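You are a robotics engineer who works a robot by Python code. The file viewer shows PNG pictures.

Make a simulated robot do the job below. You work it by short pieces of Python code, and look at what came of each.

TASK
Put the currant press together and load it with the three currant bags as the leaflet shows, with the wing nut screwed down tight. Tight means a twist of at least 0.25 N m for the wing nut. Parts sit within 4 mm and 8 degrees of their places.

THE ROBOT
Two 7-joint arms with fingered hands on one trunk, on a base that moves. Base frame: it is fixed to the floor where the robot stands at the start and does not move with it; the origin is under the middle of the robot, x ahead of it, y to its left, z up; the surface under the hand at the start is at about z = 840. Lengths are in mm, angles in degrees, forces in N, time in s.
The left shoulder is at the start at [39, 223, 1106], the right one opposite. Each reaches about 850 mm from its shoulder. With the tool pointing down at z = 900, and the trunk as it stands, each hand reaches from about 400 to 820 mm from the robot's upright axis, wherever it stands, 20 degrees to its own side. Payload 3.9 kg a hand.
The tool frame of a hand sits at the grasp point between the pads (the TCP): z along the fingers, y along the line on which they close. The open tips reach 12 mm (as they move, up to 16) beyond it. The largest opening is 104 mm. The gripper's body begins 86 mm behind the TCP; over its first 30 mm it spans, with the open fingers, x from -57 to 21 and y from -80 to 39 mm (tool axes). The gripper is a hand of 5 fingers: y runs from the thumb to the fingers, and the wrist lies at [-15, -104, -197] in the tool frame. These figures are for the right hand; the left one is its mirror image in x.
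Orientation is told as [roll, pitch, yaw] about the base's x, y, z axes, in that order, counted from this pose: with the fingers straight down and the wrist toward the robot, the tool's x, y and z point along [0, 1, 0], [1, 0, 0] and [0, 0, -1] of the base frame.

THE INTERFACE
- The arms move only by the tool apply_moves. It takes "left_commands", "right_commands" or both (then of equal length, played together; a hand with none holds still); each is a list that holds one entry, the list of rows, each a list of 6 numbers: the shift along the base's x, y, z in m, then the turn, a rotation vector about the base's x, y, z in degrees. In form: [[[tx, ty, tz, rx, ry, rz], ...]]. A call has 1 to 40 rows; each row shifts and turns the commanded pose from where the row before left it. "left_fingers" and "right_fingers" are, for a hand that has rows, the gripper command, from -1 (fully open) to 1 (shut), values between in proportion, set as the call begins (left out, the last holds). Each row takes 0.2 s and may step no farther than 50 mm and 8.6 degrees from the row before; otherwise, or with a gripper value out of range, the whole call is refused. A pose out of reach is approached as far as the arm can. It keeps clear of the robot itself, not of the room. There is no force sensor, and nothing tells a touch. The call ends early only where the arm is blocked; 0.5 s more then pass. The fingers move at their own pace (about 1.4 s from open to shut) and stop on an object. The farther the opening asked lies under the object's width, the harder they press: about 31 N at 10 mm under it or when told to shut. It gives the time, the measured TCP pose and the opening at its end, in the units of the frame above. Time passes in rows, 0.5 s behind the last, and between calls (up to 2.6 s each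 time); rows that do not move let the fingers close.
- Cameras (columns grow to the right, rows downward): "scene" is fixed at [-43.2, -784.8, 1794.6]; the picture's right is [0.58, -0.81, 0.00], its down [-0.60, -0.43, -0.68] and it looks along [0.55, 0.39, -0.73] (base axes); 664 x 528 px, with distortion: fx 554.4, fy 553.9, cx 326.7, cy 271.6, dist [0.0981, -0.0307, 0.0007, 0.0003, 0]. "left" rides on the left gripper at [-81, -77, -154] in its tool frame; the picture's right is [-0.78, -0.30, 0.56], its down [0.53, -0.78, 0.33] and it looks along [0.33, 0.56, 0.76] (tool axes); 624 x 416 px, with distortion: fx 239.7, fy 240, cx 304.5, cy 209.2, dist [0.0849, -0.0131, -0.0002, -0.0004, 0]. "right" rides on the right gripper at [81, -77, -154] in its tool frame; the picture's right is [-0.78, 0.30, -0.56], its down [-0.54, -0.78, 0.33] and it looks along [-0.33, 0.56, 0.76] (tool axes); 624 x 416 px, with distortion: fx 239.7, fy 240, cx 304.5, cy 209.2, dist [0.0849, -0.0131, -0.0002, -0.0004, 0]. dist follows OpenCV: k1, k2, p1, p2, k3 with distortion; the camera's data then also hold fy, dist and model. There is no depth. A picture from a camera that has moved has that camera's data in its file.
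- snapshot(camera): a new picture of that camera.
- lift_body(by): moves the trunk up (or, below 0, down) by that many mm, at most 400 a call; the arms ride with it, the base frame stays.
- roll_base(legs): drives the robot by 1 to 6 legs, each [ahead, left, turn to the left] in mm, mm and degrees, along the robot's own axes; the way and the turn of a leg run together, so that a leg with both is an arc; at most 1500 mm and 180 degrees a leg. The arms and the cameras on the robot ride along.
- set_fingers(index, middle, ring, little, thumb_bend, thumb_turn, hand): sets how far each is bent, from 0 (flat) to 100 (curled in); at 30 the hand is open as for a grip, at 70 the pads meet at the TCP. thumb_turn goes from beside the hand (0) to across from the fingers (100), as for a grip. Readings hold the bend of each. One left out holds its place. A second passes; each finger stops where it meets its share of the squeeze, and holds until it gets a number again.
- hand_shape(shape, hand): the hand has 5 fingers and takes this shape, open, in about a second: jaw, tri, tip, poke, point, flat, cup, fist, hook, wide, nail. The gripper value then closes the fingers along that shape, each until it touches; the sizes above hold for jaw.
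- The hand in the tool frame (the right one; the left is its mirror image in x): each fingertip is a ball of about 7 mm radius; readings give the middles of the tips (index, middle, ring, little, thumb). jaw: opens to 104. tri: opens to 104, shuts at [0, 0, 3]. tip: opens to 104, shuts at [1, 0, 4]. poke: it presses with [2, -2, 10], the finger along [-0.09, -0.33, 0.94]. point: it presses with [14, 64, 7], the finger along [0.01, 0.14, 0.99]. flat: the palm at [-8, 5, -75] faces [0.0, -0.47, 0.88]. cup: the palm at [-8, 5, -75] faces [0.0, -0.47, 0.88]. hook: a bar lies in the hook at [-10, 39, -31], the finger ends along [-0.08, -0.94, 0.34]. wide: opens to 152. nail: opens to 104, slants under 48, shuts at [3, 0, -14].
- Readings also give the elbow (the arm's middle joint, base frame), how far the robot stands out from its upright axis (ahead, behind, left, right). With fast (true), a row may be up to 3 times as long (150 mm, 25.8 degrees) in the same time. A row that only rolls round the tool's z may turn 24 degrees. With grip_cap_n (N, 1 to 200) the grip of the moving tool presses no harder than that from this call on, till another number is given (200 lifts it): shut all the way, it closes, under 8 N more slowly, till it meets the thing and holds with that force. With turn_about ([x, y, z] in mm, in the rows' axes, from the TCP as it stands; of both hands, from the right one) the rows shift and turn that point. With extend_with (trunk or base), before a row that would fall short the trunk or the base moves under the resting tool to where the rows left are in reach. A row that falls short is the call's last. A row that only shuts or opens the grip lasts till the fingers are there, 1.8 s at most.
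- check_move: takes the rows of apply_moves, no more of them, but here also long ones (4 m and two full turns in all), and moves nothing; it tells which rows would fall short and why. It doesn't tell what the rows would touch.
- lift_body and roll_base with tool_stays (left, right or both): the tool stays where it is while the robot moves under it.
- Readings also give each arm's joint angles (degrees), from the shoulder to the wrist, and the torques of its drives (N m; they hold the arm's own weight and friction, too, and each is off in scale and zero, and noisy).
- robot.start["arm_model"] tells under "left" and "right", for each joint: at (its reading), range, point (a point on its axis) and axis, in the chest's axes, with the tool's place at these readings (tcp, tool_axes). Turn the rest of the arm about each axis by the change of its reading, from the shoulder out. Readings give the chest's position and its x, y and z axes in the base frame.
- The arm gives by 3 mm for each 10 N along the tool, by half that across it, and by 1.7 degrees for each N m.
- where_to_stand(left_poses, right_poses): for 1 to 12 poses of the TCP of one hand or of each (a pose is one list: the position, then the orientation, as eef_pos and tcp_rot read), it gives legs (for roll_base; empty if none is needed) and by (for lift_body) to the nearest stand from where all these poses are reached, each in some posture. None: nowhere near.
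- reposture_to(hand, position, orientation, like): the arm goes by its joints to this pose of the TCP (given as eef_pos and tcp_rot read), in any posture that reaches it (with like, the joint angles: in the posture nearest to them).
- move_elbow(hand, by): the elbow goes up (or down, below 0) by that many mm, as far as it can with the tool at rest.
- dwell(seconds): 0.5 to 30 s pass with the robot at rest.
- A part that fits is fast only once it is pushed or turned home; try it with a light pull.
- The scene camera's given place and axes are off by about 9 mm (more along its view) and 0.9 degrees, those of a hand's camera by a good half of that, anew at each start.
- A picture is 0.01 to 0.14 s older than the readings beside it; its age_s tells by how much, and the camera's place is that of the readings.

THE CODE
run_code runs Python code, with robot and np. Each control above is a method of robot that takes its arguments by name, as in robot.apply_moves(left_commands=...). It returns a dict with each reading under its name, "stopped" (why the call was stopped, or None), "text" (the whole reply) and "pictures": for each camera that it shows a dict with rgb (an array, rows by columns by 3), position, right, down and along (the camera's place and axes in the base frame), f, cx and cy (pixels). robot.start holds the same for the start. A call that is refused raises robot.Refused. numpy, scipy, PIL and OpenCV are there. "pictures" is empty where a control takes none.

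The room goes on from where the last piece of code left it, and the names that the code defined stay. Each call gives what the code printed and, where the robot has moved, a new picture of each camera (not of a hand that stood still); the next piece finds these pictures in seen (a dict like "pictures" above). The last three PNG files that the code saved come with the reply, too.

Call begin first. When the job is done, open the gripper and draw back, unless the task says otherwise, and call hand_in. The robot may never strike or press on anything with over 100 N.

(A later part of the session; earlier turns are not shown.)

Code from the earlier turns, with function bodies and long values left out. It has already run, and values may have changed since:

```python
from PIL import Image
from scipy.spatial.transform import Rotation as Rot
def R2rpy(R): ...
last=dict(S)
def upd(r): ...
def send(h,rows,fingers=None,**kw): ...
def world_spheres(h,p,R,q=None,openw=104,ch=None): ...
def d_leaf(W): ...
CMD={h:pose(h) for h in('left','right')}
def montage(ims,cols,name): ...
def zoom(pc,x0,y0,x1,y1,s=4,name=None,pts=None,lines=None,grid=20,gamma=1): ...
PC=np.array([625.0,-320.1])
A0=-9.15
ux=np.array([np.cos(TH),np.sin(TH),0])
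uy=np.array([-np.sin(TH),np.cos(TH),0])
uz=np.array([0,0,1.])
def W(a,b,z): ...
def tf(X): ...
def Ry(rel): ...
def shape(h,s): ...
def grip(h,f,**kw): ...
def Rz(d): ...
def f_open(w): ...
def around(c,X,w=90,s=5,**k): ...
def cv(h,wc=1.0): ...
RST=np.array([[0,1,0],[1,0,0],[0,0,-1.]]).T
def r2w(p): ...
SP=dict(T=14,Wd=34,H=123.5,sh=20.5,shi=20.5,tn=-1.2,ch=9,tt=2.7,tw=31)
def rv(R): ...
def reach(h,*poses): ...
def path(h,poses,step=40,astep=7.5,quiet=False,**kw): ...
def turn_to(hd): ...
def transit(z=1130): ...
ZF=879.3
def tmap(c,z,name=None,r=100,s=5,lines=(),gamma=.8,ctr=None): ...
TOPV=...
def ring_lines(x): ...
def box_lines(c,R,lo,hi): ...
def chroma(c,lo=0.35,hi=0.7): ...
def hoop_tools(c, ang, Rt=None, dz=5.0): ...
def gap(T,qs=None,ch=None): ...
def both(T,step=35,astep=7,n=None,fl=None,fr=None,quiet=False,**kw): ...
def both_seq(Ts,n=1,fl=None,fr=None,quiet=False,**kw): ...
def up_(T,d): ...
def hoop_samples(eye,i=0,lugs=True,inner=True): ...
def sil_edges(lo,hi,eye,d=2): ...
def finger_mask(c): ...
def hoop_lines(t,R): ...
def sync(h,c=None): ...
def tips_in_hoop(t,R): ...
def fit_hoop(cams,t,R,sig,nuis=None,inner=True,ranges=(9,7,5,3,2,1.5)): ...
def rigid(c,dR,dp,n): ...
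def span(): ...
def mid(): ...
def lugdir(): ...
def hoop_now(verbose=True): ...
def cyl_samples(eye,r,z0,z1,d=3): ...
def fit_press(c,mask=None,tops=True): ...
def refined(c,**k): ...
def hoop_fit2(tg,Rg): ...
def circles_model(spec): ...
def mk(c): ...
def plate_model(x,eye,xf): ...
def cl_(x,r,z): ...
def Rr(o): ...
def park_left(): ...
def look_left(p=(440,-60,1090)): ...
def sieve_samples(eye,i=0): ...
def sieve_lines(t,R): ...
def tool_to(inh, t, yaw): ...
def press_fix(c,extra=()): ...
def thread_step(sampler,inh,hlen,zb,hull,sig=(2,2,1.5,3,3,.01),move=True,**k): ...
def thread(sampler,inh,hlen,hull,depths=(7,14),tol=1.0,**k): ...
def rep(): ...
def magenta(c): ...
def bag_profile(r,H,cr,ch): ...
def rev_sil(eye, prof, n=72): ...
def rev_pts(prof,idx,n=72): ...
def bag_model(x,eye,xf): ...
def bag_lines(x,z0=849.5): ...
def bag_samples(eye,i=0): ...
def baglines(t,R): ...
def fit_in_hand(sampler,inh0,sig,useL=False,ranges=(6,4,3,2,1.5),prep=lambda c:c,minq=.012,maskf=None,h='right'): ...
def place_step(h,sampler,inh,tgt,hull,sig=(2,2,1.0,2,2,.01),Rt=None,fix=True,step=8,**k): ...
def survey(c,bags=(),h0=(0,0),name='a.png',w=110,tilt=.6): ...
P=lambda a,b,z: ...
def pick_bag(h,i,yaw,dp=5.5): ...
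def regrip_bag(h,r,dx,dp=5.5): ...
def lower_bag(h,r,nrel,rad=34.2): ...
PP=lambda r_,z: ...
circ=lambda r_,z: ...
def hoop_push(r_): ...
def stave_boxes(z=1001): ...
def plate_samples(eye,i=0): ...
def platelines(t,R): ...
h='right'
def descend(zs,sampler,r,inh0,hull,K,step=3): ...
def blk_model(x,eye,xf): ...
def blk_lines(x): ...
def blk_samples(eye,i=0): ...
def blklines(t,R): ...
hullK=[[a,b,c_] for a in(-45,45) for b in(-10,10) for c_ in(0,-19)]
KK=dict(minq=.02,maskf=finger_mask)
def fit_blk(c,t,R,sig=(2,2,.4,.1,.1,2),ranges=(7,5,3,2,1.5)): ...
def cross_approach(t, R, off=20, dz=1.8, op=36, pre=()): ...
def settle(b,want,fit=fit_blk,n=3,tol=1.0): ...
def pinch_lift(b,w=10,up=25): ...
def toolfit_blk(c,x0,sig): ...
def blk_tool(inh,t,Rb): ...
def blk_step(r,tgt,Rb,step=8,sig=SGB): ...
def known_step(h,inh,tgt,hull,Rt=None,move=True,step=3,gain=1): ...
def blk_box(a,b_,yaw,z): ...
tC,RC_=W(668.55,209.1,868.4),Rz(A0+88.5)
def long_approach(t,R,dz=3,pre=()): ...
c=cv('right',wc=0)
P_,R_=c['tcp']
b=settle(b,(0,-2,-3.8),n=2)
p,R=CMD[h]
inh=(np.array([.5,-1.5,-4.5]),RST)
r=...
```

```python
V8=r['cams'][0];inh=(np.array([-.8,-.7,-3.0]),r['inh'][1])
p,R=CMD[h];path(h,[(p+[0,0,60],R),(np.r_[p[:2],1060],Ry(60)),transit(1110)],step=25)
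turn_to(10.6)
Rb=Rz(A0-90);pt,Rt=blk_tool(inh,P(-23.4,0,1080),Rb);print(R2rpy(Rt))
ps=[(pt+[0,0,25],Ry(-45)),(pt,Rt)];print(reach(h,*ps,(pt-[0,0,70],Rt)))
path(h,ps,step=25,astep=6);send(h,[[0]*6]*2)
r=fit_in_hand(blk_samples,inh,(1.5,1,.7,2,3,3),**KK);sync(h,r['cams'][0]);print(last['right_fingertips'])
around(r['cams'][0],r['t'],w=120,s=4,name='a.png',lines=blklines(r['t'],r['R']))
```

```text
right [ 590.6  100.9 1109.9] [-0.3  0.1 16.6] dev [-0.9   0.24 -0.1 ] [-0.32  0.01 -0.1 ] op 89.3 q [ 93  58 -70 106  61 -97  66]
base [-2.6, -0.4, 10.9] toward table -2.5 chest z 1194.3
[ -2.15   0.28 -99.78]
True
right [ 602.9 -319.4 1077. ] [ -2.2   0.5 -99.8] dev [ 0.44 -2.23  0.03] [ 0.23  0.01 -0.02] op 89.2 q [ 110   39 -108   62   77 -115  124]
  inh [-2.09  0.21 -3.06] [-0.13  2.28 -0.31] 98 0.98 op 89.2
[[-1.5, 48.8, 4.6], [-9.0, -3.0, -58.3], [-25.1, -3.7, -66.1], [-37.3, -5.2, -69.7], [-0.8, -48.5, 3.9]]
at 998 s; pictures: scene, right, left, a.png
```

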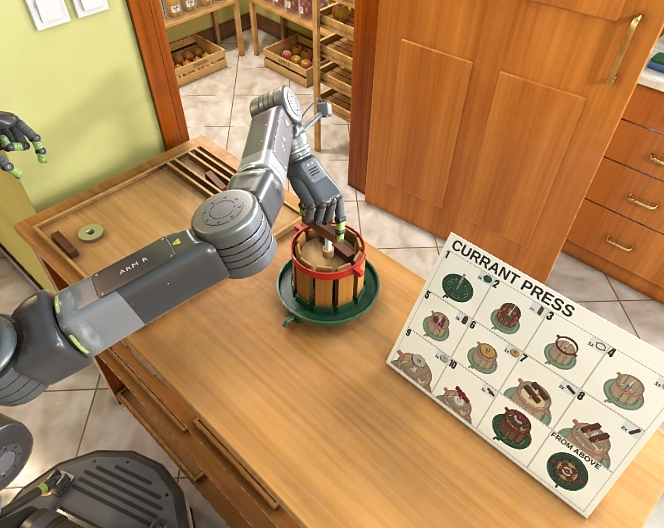

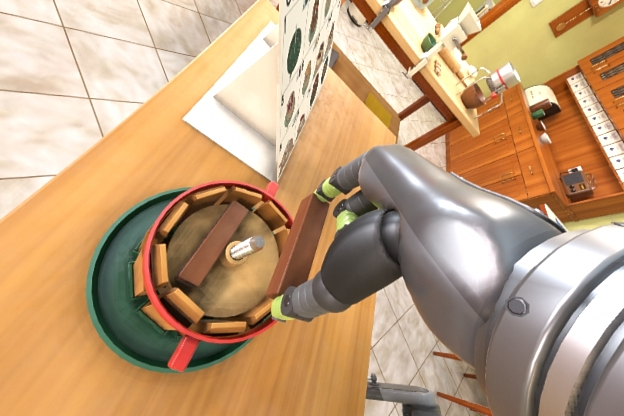

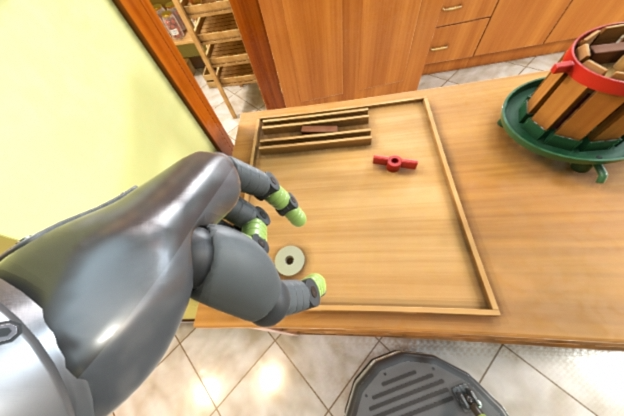

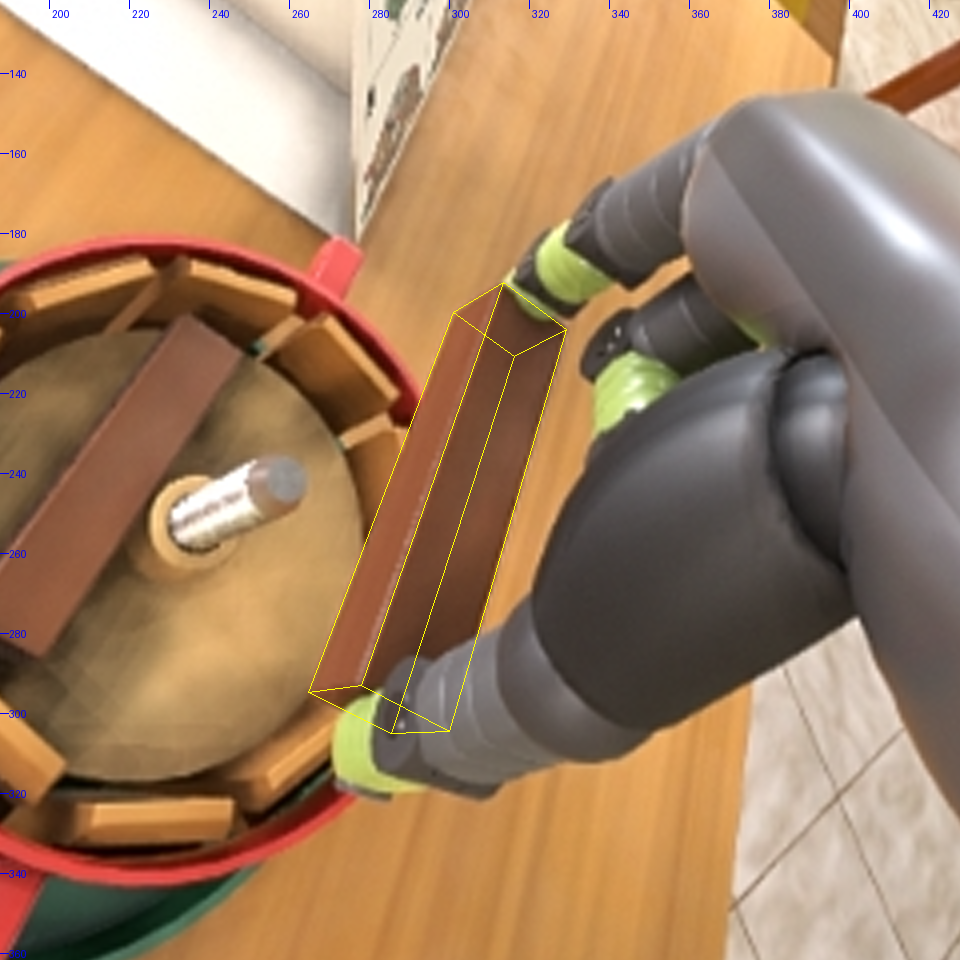

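```python
inh=r['inh']
def known_step(h,inh,tgt,hull,Rt=None,move=True,step=3,gain=1):
    c=cv(h,wc=0);P_,R_=c['tcp'];t=P_+R_@inh[0];Rb=R_@inh[1];off=press_fix(c,[t+np.array(hull)@Rb.T])['x'][:3]*[1,1,0]
    dR=Rot.from_rotvec(np.cross(Rb[:,2],uz)).as_matrix() if Rt is None else Rt@Rb.T;print(' err',tf(t-off-tgt),'rot',rv(dR),'tq',last[h+'_joint torques'])
    if P_[2]-CMD[h][0][2]>3.2: raise RuntimeError('contact?')
    if move:
        dp=np.array(tgt)+off+dR@(P_-t)-P_;dp[:2]*=gain;path(h,[(CMD[h][0]+dp,dR@CMD[h][1])],step=step)
    return c,t,Rb
known_step(h,inh,P(-23.4,0,1045),hullK,Rb,step=8)
r=fit_in_hand(blk_samples,inh,(1,1,.3,1,1,2),**KK)
known_step(h,inh,P(-23.4,0,1022),hullK,Rb,step=6,gain=.7)
known_step(h,inh,P(-23.4,0,1014),hullK,Rb,gain=.7)
c,t,R_=known_step(h,inh,P(-23.4,0,1014),hullK,Rb,move=False)
around(c,t,w=120,s=4,name='a.png',lines=blklines(t,R_),gamma=.8);print(last['right_fingertips'])
```

```text
press [-1.    0.07 -0.21 -0.03 -0.01 -0.  ] [41, 40] 1.0 hoop off [-0.89  0.59  0.09]
 err [ 0.15 -3.33 35.44] rot [-0.37  0.12  0.34] tq [12.06, -2.11, 7.22, -1.71, -0.51, -0.52, 0.01]
right [ 603.5 -314.2 1040.8] [ -2.7   0.1 -99.4] dev [ 0.63  1.42 -0.96] [0.09 0.42 0.06] op 89.1 q [ 109   38 -116   63   82 -109  127]
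  inh [-2.09  0.19 -3.07] [-0.14  2.53 -0.37] 92 0.93 op 89.1
  press [-0.89  1.19 -0.77 -0.03 -0.02 -0.  ] [38, 44] 0.98 hoop off [-1.29  0.34 -0.45]
 err [ 0.8   0.35 21.89] rot [-0.01 -0.4  -0.11] tq [11.98, -1.7, 7.15, -2.04, -0.6, -0.57, 0.07]
right [ 602.2 -315.  1020.6] [ -2.    0.1 -99.5] dev [-0.1   0.77  0.72] [-0.01  0.14  0.07] op 89.1 q [ 107   39 -116   64   81 -107  129]
  press [-1.77  0.23  0.08 -0.03 -0.02  0.  ] [50, 44] 0.98 hoop off [-1.36  0.2  -0.2 ]
 err [0.52 0.36 9.88] rot [ 0.1   0.3  -0.06] tq [11.36, -1.19, 7.59, -1.73, -0.49, -0.67, 0.11]
right [ 603.1 -313.6 1010. ] [ -2.    0.1 -99.9] dev [1.21 2.37 0.01] [-0.11 -0.16 -0.27] op 89.1 q [ 106   39 -115   64   81 -107  130]
  press [ 0.01  1.28  0.07 -0.03 -0.02 -0.  ] [50, 45] 0.97 hoop off [-1.46  0.16 -0.27]
 err [-0.79  0.95 -0.04] rot [0.11 0.22 0.45] tq [11.69, -1.39, 7.35, -2.57, -0.65, -0.52, -0.02]
[[-1.5, 48.8, 4.6], [-9.0, -3.0, -58.3], [-25.1, -3.7, -66.1], [-37.3, -5.2, -69.7], [0.4, -49.2, 4.0]]
at 1002 s; pictures: scene, right, a.png
```

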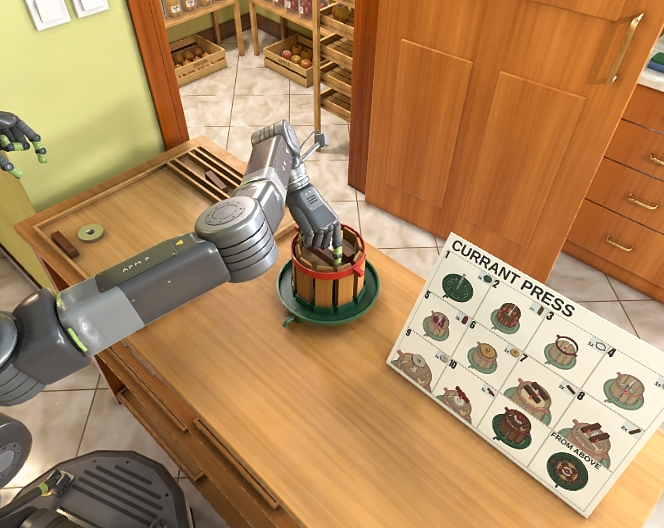

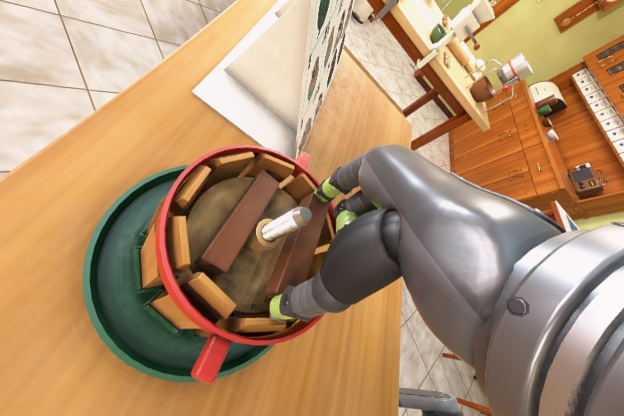

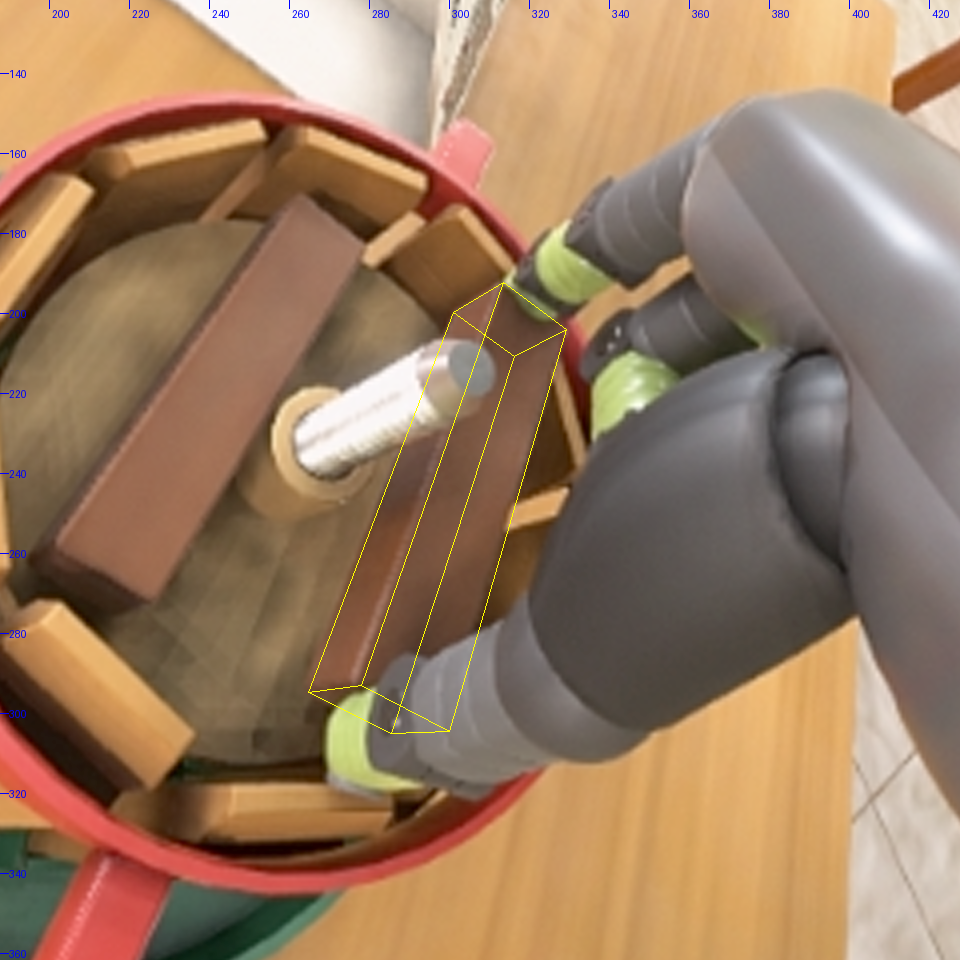

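```python
p,R=CMD[h];path(h,[(p-[0,0,2]-uy*.6,R)],step=2);print(last['right_joint torques'])
grip(h,f_open(93));send(h,[[0]*6]*2);c=cv(h);zoom(c,160,130,400,370,3,name='c.png')
p,R=CMD[h];path(h,[(p+[0,0,25],R)],step=8);path(h,[(p+[0,0,75],R)],step=20)
c=cv(h);q1=refined(c,tops=False);bC=fit_blk(q1,P(-23.4,0,994),Rb,sig=(3,3,.5,.1,.1,4));print(tf(bC['t']-np.r_[PC[:2],0]))
path(h,[(P(-20,-10,1115),Ry(-40)),TOPV],fingers=f_open(50));c=cv(h);q,hh,_=survey(c,[],(0,0))
bC=fit_blk(q,bC['t'],bC['R'],sig=(3,3,.3,.1,.1,4));print(tf(bC['t']-np.r_[PC[:2],0]))
bA=fit_blk(q,P(23.3,-2.7,994.3),Rz(A0-95),sig=(3,3,.3,.1,.1,4));print(tf(bA['t']-np.r_[PC[:2],0]))
tmap(q,994,'b.png',r=90,s=5,lines=[blk_box(23.4,0,90,994),blk_box(-23.4,0,90,994)])
```

```text
right [ 600.8 -316.1 1008.5] [ -2.    0.1 -99.9] dev [-0.99  0.46  0.51] [-0.11 -0.16 -0.27] op 89.1 q [ 105   39 -115   64   81 -106  130]
[11.8, -1.01, 7.58, -1.79, -0.56, -0.57, 0.13]
right opening 93.2 bend [35.0, 100.0, 100.0, 100.0, 33.0, 98.0] tips [[-0.8, 51.4, 4.0], [-9.0, -3.0, -58.3], [-25.1, -3.7, -66.1], [-37.3, -5.2, -69.7], [-0.5, -51.7, 4.3]]
right [ 601.5 -315.8 1032.1] [ -2.    0.1 -99.9] dev [-0.29  0.76 -0.89] [-0.11 -0.16 -0.27] op 92.2 q [ 108   39 -114   64   81 -109  128]
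right [ 601.4 -316.1 1082.1] [ -2.1   0.1 -99.9] dev [-0.39  0.46 -0.89] [-0.09 -0.07 -0.27] op 93.9 q [ 112   38 -115   62   82 -113  125]
  press [-0.71  0.83 -0.14  0.06 -0.   -0.  ] [51, 27] 0.97
  block [ 647.47 -214.18  994.3 ] yaw -89.2 99 0.77
[-20.48   2.46 994.3 ]
right [ 670.1 -363.8 1108.7] [10.  15.3  5.1] dev [ 1.44  0.55 -1.14] [-0.03  0.3   0.1 ] op 49.8 q [ 110   46 -102   34  106  -80   -2]
  press [-0.45 -0.32 -0.28  0.01 -0.01 -0.  ] [0, 30] 1.0
hoop [ -1.13   0.06 991.79] tilt [-0.43  0.27] yaw -92.0 180 0.67
  block [ 647.44 -218.51  994.42] yaw -89.5 71 0.8
[-20.51  -1.87 994.42]
  block [ 691.62 -219.59  994.45] yaw -95.1 66 0.97
[ 23.67  -2.95 994.45]
at 1010 s; pictures: scene, right, c.png, a.png, b.png
```

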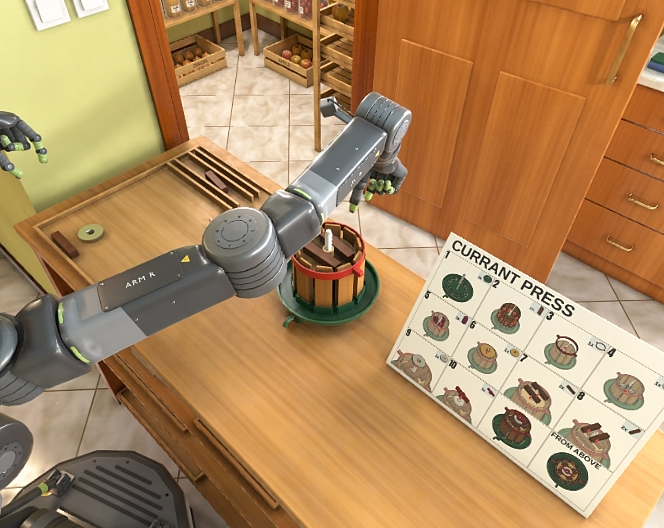

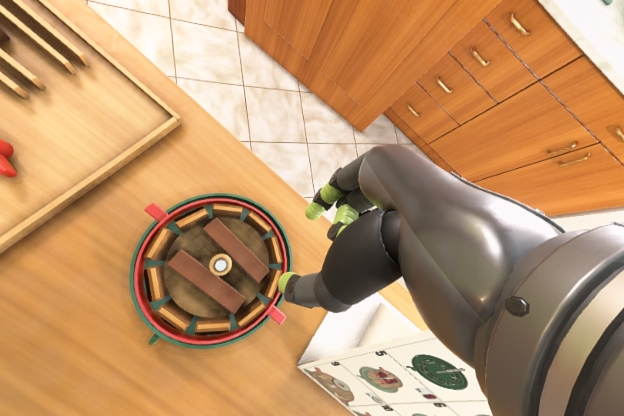

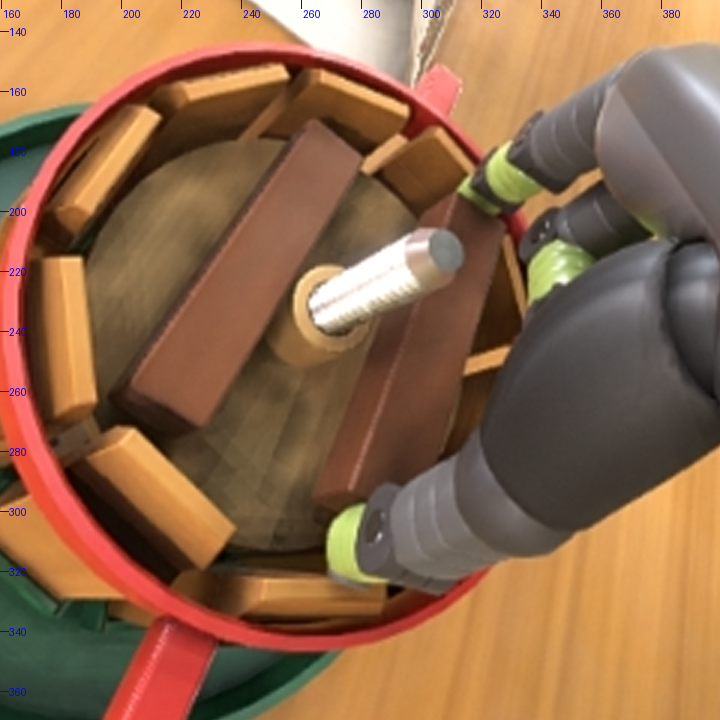

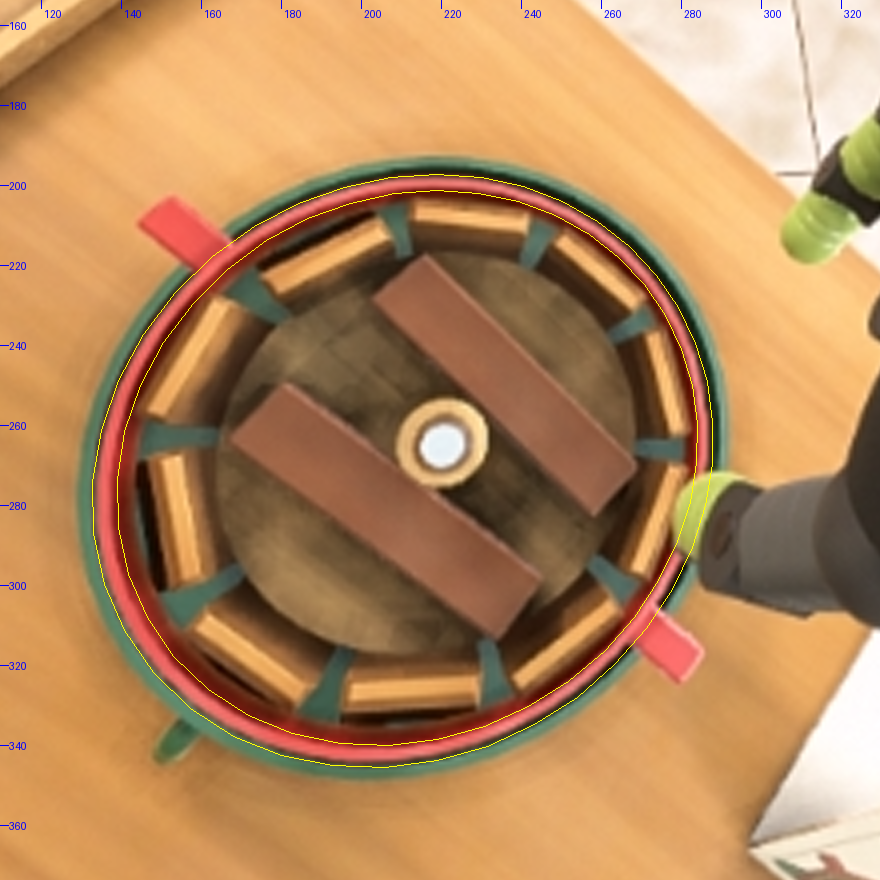

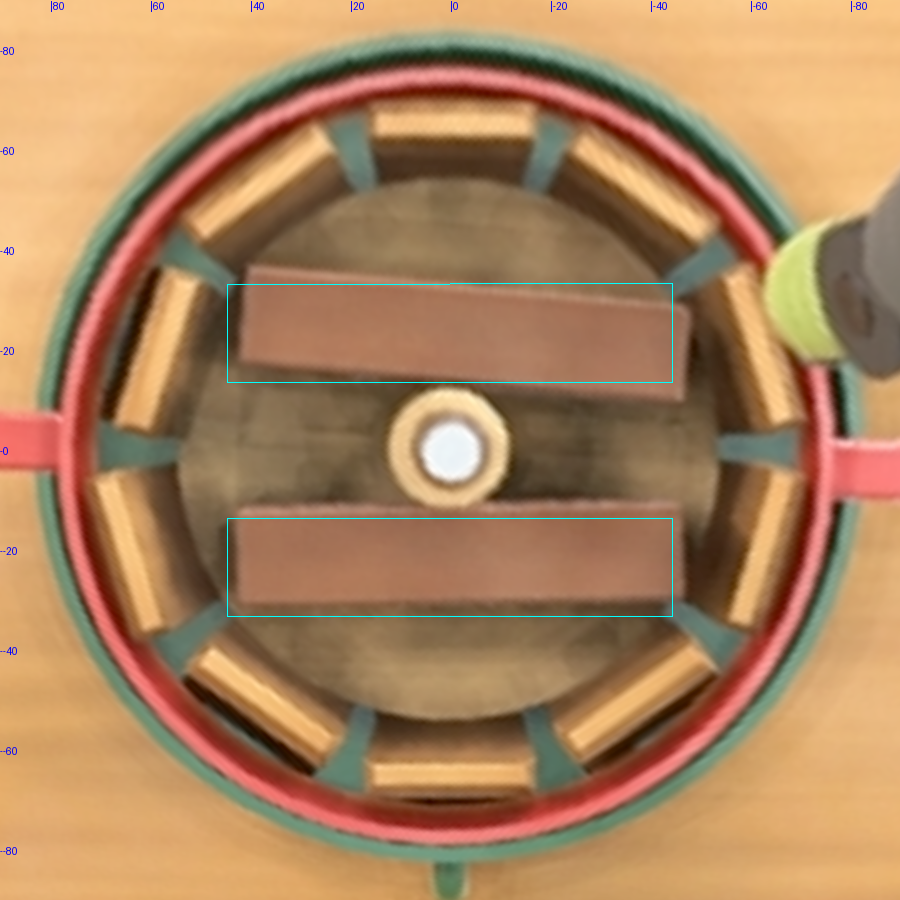

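```python
print(ZF,SP)
def goto_fix(tgt,R,z,n=2):
    # bring the TCP to tgt (table offsets a,b from the spindle) at height z, referenced to the dish
    for i in range(n):
        send('right',[[0]*6]);c=cv('right',wc=0);off=press_fix(c)['x'][:3]*[1,1,0];e=P(tgt[0],tgt[1],z)+off-c['tcp'][0];print('   e',tf(e))
        if np.abs(e).max()<.8: break
        path('right',[(CMD['right'][0]+e*(1 if i==0 else .7),R)],step=6,quiet=True)
    return c
def drag(a,b_,yaw,da,db,dyaw,ztop,press=2.2,pre=()):
    path('right',list(pre)+[(P(a,b_,1075),Ry(yaw)),(P(a,b_,ztop+11+8),Ry(yaw))],step=25,quiet=True)
    goto_fix((a,b_),Ry(yaw),ztop+11+6);t0=np.array(last['right_joint torques'])
    p,R=CMD['right'];p1=p-[0,0,6+press];path('right',[(p1,R)],step=2);print('   dtq',np.array(last['right_joint torques'])-t0,last['right_fingertips'][0],last['right_fingertips'][4])
    p2=p1+ux*da+uy*db;R2=Rz(dyaw)@R;path('right',[(p2,R2)],step=1,astep=1.2);send('right',[[0]*6]);print('   dtq',np.array(last['right_joint torques'])-t0,last['right_fingertips'][0],last['right_fingertips'][4])
    path('right',[(p2+[0,0,10],R2)],step=3,quiet=True);path('right',[(np.r_[p2[:2],1075],R2)],step=20,quiet=True)
def topview(pre=(),layer=1):
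    global q,bA,bC
    path('right',list(pre)+[TOPV],quiet=True);c=cv('right');q,hh,_=survey(c,[],(0,0))
    if layer==1:
        bC=fit_blk(q,bC['t'],bC['R'],sig=(3,3,.3,.1,.1,4));print('C',tf(bC['t']-np.r_[PC[:2],0]))
        bA=fit_blk(q,bA['t'],bA['R'],sig=(3,3,.3,.1,.1,4));print('A',tf(bA['t']-np.r_[PC[:2],0]))
    montage([tmap(q,994,r=75,s=4,lines=[blk_box(23.4,0,90,994),blk_box(-23.4,0,90,994)]),tmap(q,1001,r=75,s=4,lines=stave_boxes())],2,'a.png')
drag(-15.5,-2,-89.5,-3.6,2.2,0,994.3,pre=[(P(-10,-10,1115),Ry(-40))])
topview([(P(-10,-10,1115),Ry(-40))])
```

```text
879.3 {'T': 14, 'Wd': 34, 'H': 123.5, 'sh': 20.5, 'shi': 20.5, 'tn': -1.2, 'ch': 9, 'tt': 2.7, 'tw': 31}
  press [-0.1  -0.24 -0.12 -0.03 -0.03 -0.  ] [48, 43] 0.93 hoop off [-1.82  0.5  -0.31]
   e [-1.58 -2.05 -3.74]
  press [-1.47  1.14 -0.17 -0.02 -0.02 -0.  ] [44, 46] 0.94 hoop off [-1.57  0.42 -0.28]
   e [-0.46  1.39  0.5 ]
right [ 607.7 -319.1 1004.9] [  0.1   0.1 -98.8] dev [0.37 1.27 3.19] [ 0.08 -0.11 -0.15] op 49.8 q [ 107   40 -118   66   80 -104  131]
   dtq [-1.62 -0.52 -0.94 -0.01  0.33  0.4  -0.07] [0.6, 31.1, 4.1] [0.0, -34.1, 3.4]
right [ 603.8 -316.7 1006.6] [  0.2  -0.3 -98.7] dev [-0.32  0.93  4.89] [-0.33 -0.15 -0.05] op 50.8 q [ 107   40 -118   67   80 -104  132]
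   dtq [-2.48 -0.01 -1.53  0.2   0.71  0.5  -0.2 ] [0.6, 31.1, 4.1] [0.0, -34.1, 3.4]
  press [-0.53 -1.01 -0.32  0.03 -0.01 -0.  ] [0, 30] 1.0
hoop [ -1.15   0.8  990.33] tilt [-1.85 -0.1 ] yaw -91.9 185 0.77
  block [ 646.68 -218.34  994.57] yaw -90.1 69 0.78
C [-21.27  -1.7  994.57]
  block [ 691.23 -219.74  994.62] yaw -95.5 68 1.0
A [ 23.29  -3.1  994.62]
at 1025 s; pictures: scene, a.png
```

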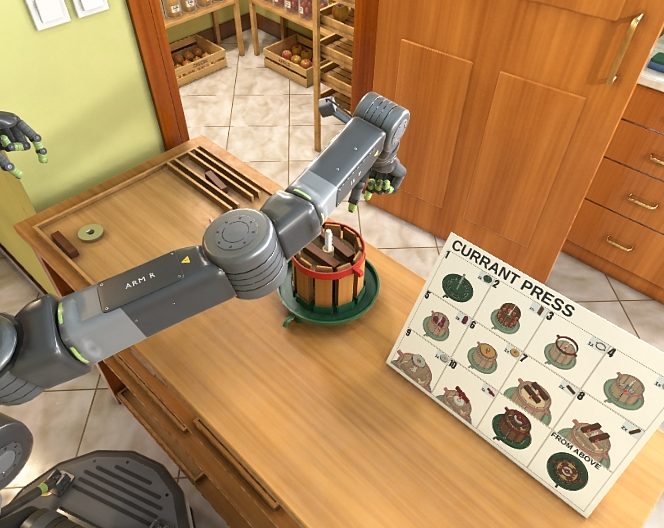

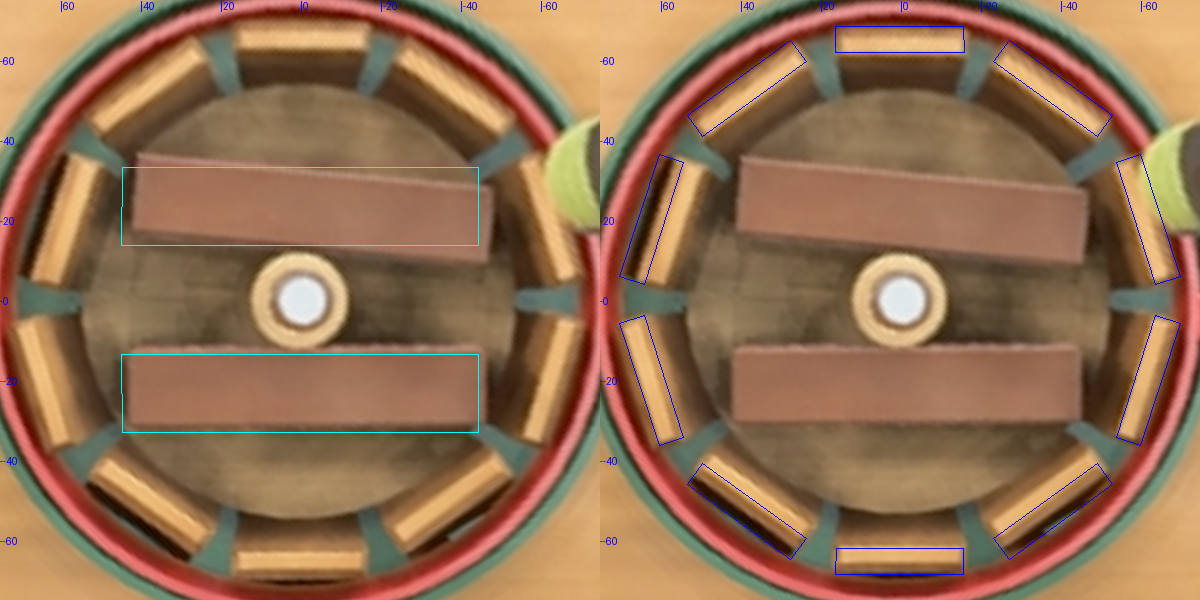

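```python
path(h,[(P(-60,10,1130),Ry(-40))],quiet=True)
upd(robot.set_fingers(index=44,middle=0,ring=0,little=0,thumb_bend=44,thumb_turn=100,hand='right'));send(h,[[0]*6]*4);print(last['right_bend'],last['right_fingertips'])
cA=cv(h);look_left();cl1=cv('left',wc=0)
upd(robot.set_fingers(index=33,thumb_bend=0,hand='right'));send(h,[[0]*6]*4);print(last['right_bend'],last['right_fingertips'])
print(reach(h,(P(0,0,1090),Ry(-95)),(P(0,0,994),Ry(-95))))
Image.fromarray(cA['rgb']).save('a.png')
```

```text
[44.0, 23.0, 30.0, 41.0, 44.0, 99.0] [[5.4, 40.0, 4.1], [-10.4, 71.7, -7.7], [-29.6, 61.7, -12.5], [-45.9, 49.9, -27.0], [-0.3, -42.2, 3.0]]
[33.0, 0.0, 0.0, 0.0, 7.0, 94.0] [[5.8, 54.1, 4.0], [-11.9, 106.6, -20.0], [-32.9, 97.1, -23.6], [-52.7, 75.5, -37.0], [0.7, -76.5, -5.9]]
True
at 1034 s; pictures: scene, right, left, a.png
```

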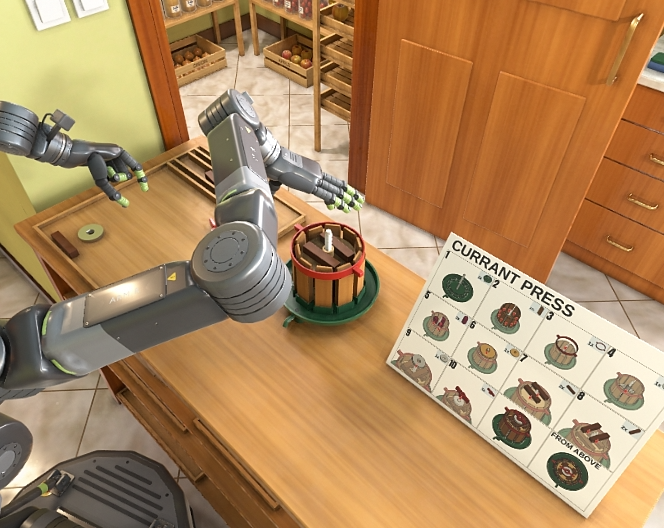

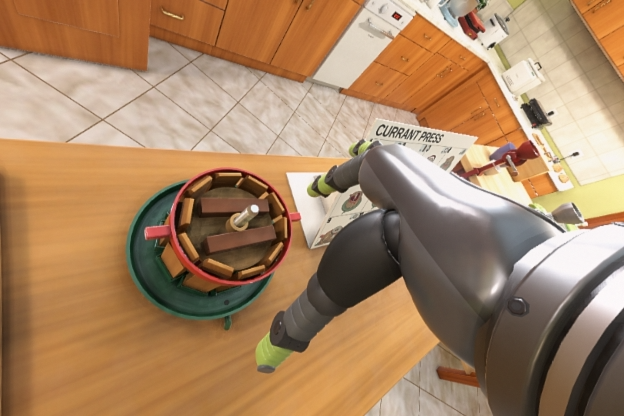

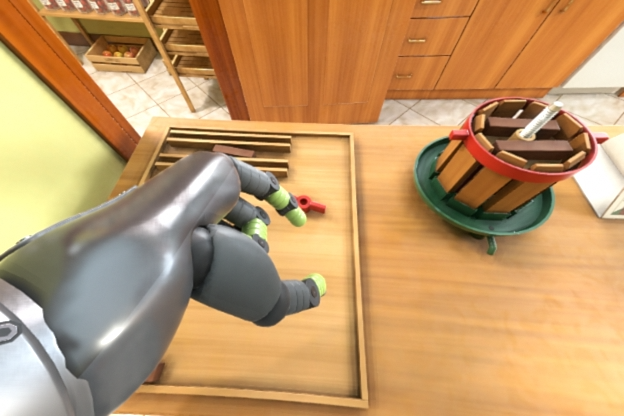

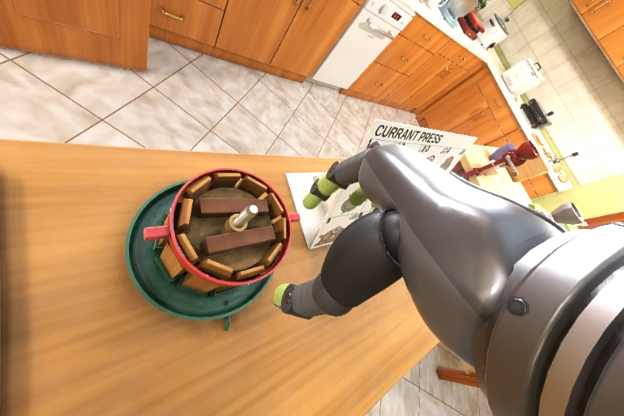

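```python
def tips_now():
    return np.array(last['right_fingertips'],float)
def ball_fix(ball,a,b_,z,R,n=2):
    tg=P(a,b_,z)-R@ball;e=tf(tg-np.r_[PC[:2],0]);return goto_fix(e[:2],R,tg[2],n)
def ball_at(ball):
    c=cv('right',wc=0);off=press_fix(c)['x'][:3]*[1,1,0];return c,tf(c['tcp'][0]+c['tcp'][1]@ball-off-np.r_[PC[:2],0])
RE=Rot.from_rotvec(ux*4,degrees=True).as_matrix()@Ry(-90)
ball=np.array([5.8,54.1,4.0]);print(tf(RE@ball),tf(RE@tips_now()[4]))
def end_push(a,b0,b1,z=997.3):
    path(h,[(P(a,b0,1075)-RE@ball,RE)],step=25,quiet=True);path(h,[(P(a,b0,1014)-RE@ball,RE)],step=15,quiet=True)
    ball_fix(ball,a,b0,1010,RE,n=3);t0=np.array(last['right_joint torques'])
    p,R=CMD[h];p1=p-[0,0,1010-z];path(h,[(p1,R)],step=2.5);c,e=ball_at(ball);print('ball',e,'dtq',np.array(last['right_joint torques'])-t0);im=[zoom(c,230,120,390,280,3.5,gamma=.8)]
    p2=p1+uy*(b1-e[1]);path(h,[(p2,R)],step=1);send(h,[[0]*6]);c,e=ball_at(ball);print('ball',e,'dtq',np.array(last['right_joint torques'])-t0);im.append(zoom(c,230,120,390,280,3.5,gamma=.8))
    path(h,[(p2-uy*1+[0,0,12],R)],step=3,quiet=True);path(h,[(p2+[0,0,75],R)],step=20,quiet=True);montage(im,2,'b.png')
def blocks_here():
    global bA,bC
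    c=cv(h,wc=0);q=refined(c,tops=False)
    bC=fit_blk(q,bC['t'],bC['R'],sig=(3,3,.2,.1,.1,4));bA=fit_blk(q,bA['t'],bA['R'],sig=(3,3,.2,.1,.1,4));print('A',tf(bA['t']-np.r_[PC[:2],0]),'C',tf(bC['t']-np.r_[PC[:2],0]))
    tmap(q,994.3,'a.png',r=75,s=5,lines=[blk_box(23.4,0,90,994.3),blk_box(-23.4,0,90,994.3)])
path(h,[(P(0,0,1110),Ry(-90))],quiet=True)
end_push(15,-55,-50.4);blocks_here()
```

```text
[  5.8  -53.69  -7.76] [ 0.7  75.9  11.22]
  press [-1.43  0.2  -0.   -0.02 -0.02  0.  ] [28, 43] 1.0 hoop off [-1.68  0.54 -0.17]
   e [-2.29  0.01 -3.19]
  press [-1.21  0.58  0.03 -0.01 -0.02 -0.  ] [20, 44] 1.0 hoop off [-1.75  0.4  -0.02]
   e [-0.23  0.26  0.09]
right [ 632.9 -318.7 1009.1] [  0.1   3.4 -99.1] dev [1.29 3.78 3.22] [-0.61 -0.    0.04] op 125.3 q [ 105   36 -117   56   83 -101  125]
  press [-0.64  1.29 -0.12  0.09 -0.   -0.  ] [19, 41] 1.0 hoop off [-0.63 -5.29 -0.71]
ball [  14.86  -52.55 1001.51] dtq [-2.36  2.   -2.5  -0.35  0.26 -0.05 -0.04]
right [ 632.6 -318.9 1008.8] [  0.1   3.3 -99.2] dev [0.64 1.46 2.92] [-0.71  0.01 -0.06] op 124.8 q [ 105   36 -117   56   82 -101  125]
  press [-0.6   1.28 -0.18  0.08 -0.   -0.  ] [25, 42] 1.0 hoop off [-0.63 -5.17 -0.66]
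ball [  14.38  -52.36 1001.23] dtq [-2.45  1.02 -1.05 -0.47  0.53  0.07 -0.16]
  press [-0.29  0.77  0.05  0.   -0.   -0.  ] [19, 0] 1.0
  block [ 646.94 -217.9   994.56] yaw -90.3 108 0.88
  block [ 691.17 -219.62  994.65] yaw -95.7 117 0.97
A [ 23.22  -2.98 994.65] C [-21.01  -1.27 994.56]
at 1046 s; pictures: scene, right, b.png, a.png
```

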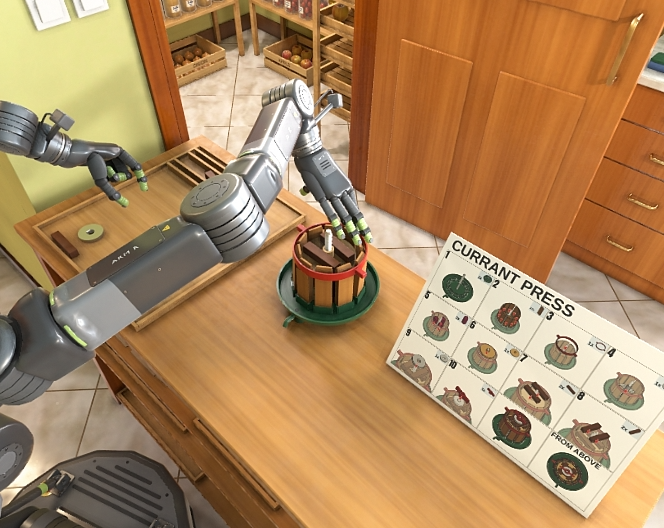

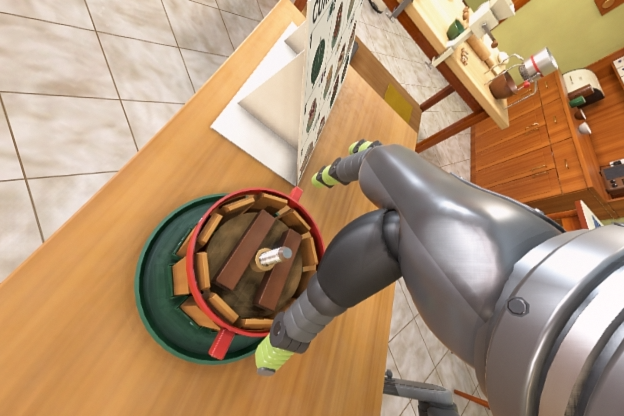

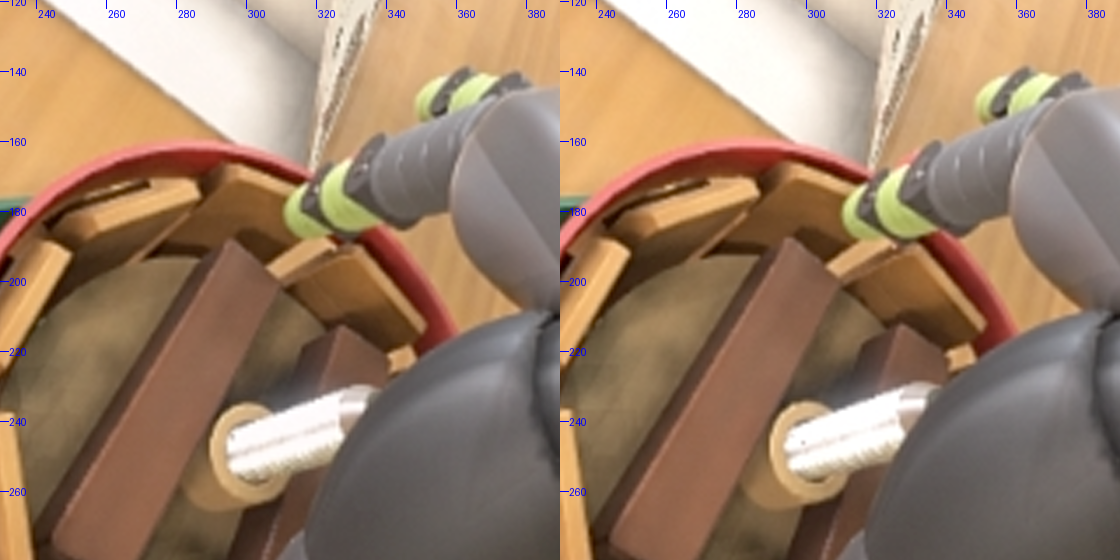

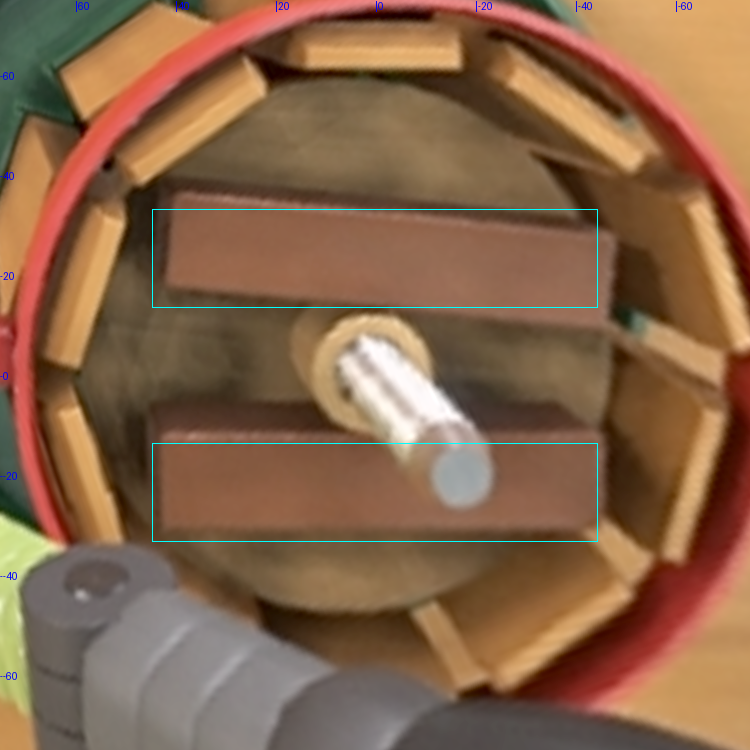

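```python
path(h,[(P(-10,-10,1125),Ry(-45))],quiet=True)
shape(h,'tip');grip(h,f_open(9))
topview()
```

```text
right opening 7.4 bend [66.0, 93.0, 95.0, 96.0, 68.0, 100.0] tips [[1.3, 10.9, 3.6], [-9.1, -3.7, -46.8], [-24.3, -7.3, -54.9], [-35.8, -8.2, -62.5], [0.1, -11.4, 3.5]]
  press [-0.57 -1.01 -0.47  0.   -0.02  0.  ] [4, 30] 1.0
hoop [  0.79  -4.2  990.01] tilt [-1.48 -0.19] yaw -92.2 225 0.77
  block [ 646.41 -218.88  994.7 ] yaw -90.5 69 0.81
C [-21.54  -2.24 994.7 ]
  block [ 691.01 -220.57  994.83] yaw -95.5 70 1.0
A [ 23.06  -3.93 994.83]
at 1054 s; pictures: scene, right, a.png
```

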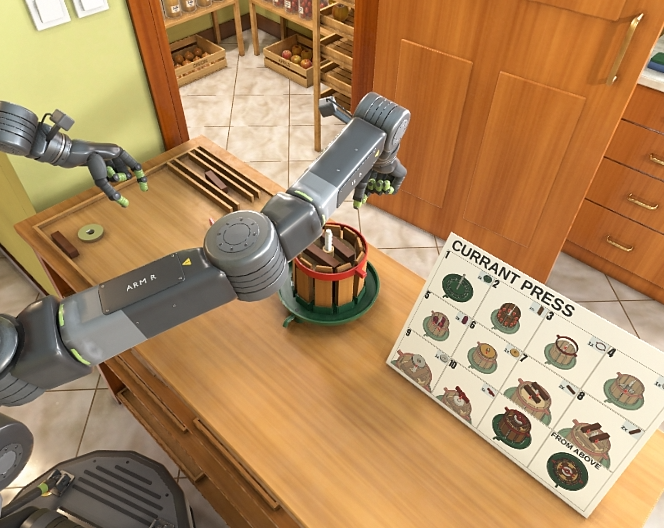

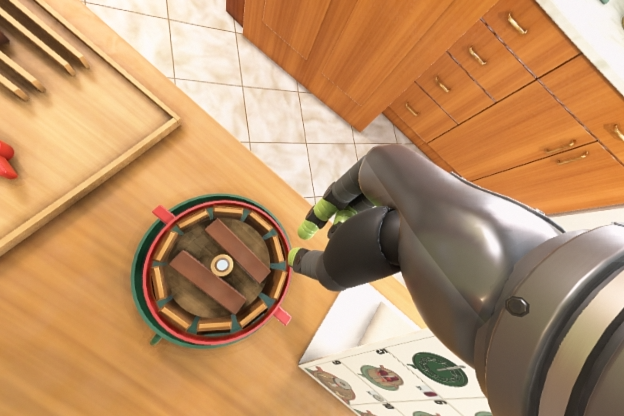

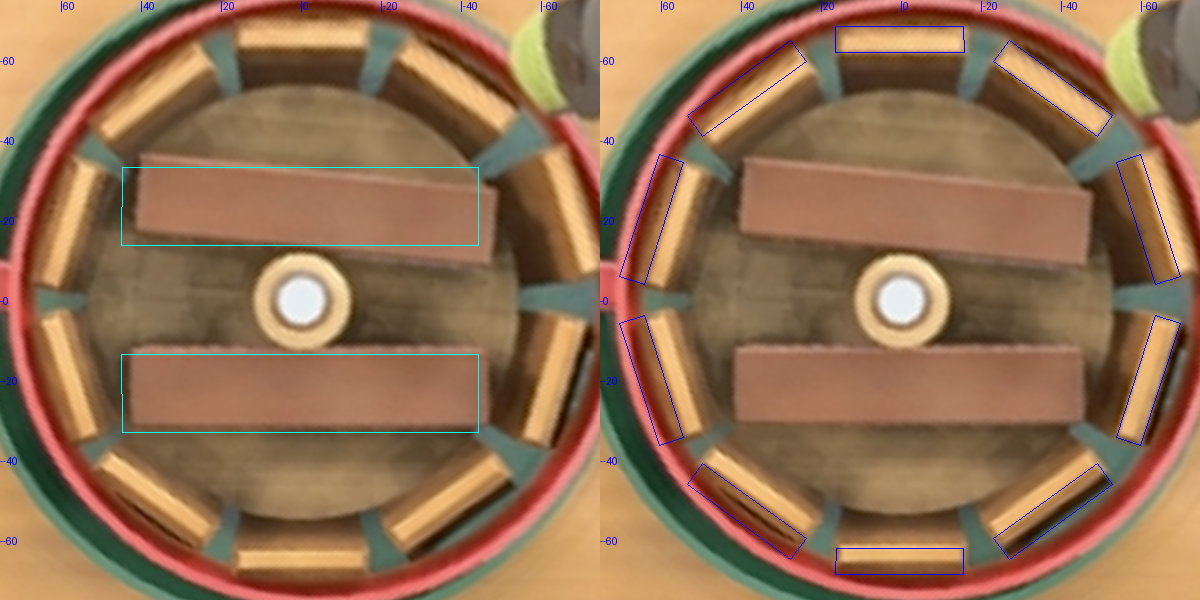

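```python
path(h,[(P(0,-40,1120),Ry(-45)),(P(15,-96,1085),Ry(-90))],fingers=f_open(66),quiet=True);send(h,[[0]*6]*4)
T_=tips_now();print(T_);RE=Ry(-90);ball=T_[4]
print(reach(h,(P(15,-96,1000),RE)),d_leaf(world_spheres(h,P(15,-96,1000),RE)))
def end_push(a,b0,b1,z=997.5):
    path(h,[(P(a,b0,1070)-RE@ball,RE)],step=25,quiet=True);path(h,[(P(a,b0,1016)-RE@ball,RE)],step=15,quiet=True)
    ball_fix(ball,a,b0,1011,RE,n=3);t0=np.array(last['right_joint torques'])
    p,R=CMD[h];p1=p-[0,0,1011-z];path(h,[(p1,R)],step=2.5);c,e=ball_at(ball);print('ball',e,'dtq',np.array(last['right_joint torques'])-t0);im=[zoom(c,180,200,380,400,2.8,gamma=.8)]
    if e[2]<z+2:
        p2=p1+uy*(b1-e[1]);path(h,[(p2,R)],step=1);send(h,[[0]*6]);c,e=ball_at(ball);print('ball',e,'dtq',np.array(last['right_joint torques'])-t0);im.append(zoom(c,180,200,380,400,2.8,gamma=.8))
    else: p2=p1;print('too high, no push')
    path(h,[(p2-uy*1+[0,0,12],R)],step=3,quiet=True);path(h,[(p2+[0,0,75],R)],step=20,quiet=True);montage(im,2,'b.png')
end_push(16,-55.8,-50);blocks_here()
```

```text
[[  0.3  40.1   3.6]
 [ -9.1  -3.7 -46.8]
 [-24.3  -7.3 -54.9]
 [-35.8  -8.2 -62.5]
 [  0.7 -41.5   3.3]]
True 42.436433098623446
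  press [-1.21  0.61 -0.05  0.06  0.01  0.  ] [26, 21] 1.0 hoop off [ 0.65 -3.49  0.38]
   e [-1.35  0.63 -4.87]
  press [-1.28  0.6   0.22 -0.02  0.    0.  ] [29, 23] 0.81 hoop off [-0.63  0.76  0.33]
   e [-0.18  0.13 -0.92]
  press [-0.95  0.29  0.23 -0.03 -0.    0.  ] [26, 24] 0.82 hoop off [-0.65  1.09  0.14]
   e [0.64 0.04 0.05]
right [ 621.8 -415.6 1000.7] [  0.    0.1 -99.2] dev [-1.49  2.05  0.42] [ 0.1  -0.02 -0.05] op 66.5 q [ 108   45 -123   57   79  -97  118]
  press [-1.68  0.86  0.25  0.02 -0.01  0.  ] [29, 16] 0.91 hoop off [-0.37 -2.31  0.47]
ball [ 15.16 -55.1  997.95] dtq [-0.32  0.35  0.12  0.22 -0.07  0.05 -0.04]
right [ 623.2 -412.  1000.8] [  0.    0.1 -99.2] dev [-0.91  0.61  0.52] [ 0.1  -0.02 -0.05] op 66.5 q [ 108   44 -122   58   79  -97  119]
  press [-0.57  0.7   0.21  0.06  0.01  0.  ] [27, 26] 0.96 hoop off [ 0.7  -3.49  0.72]
ball [ 14.7  -50.68 997.99] dtq [-0.08  0.18 -0.69  0.19 -0.01 -0.05  0.03]
  press [-0.55  0.72  0.69 -0.04 -0.06 -0.  ] [22, 3] 1.0
  block [ 647.58 -218.46  994.71] yaw -90.3 64 0.78
  block [ 691.84 -221.79  994.82] yaw -96.3 83 0.94
A [ 23.89  -5.15 994.82] C [-20.37  -1.82 994.71]
at 1069 s; pictures: scene, right, b.png, a.png
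```

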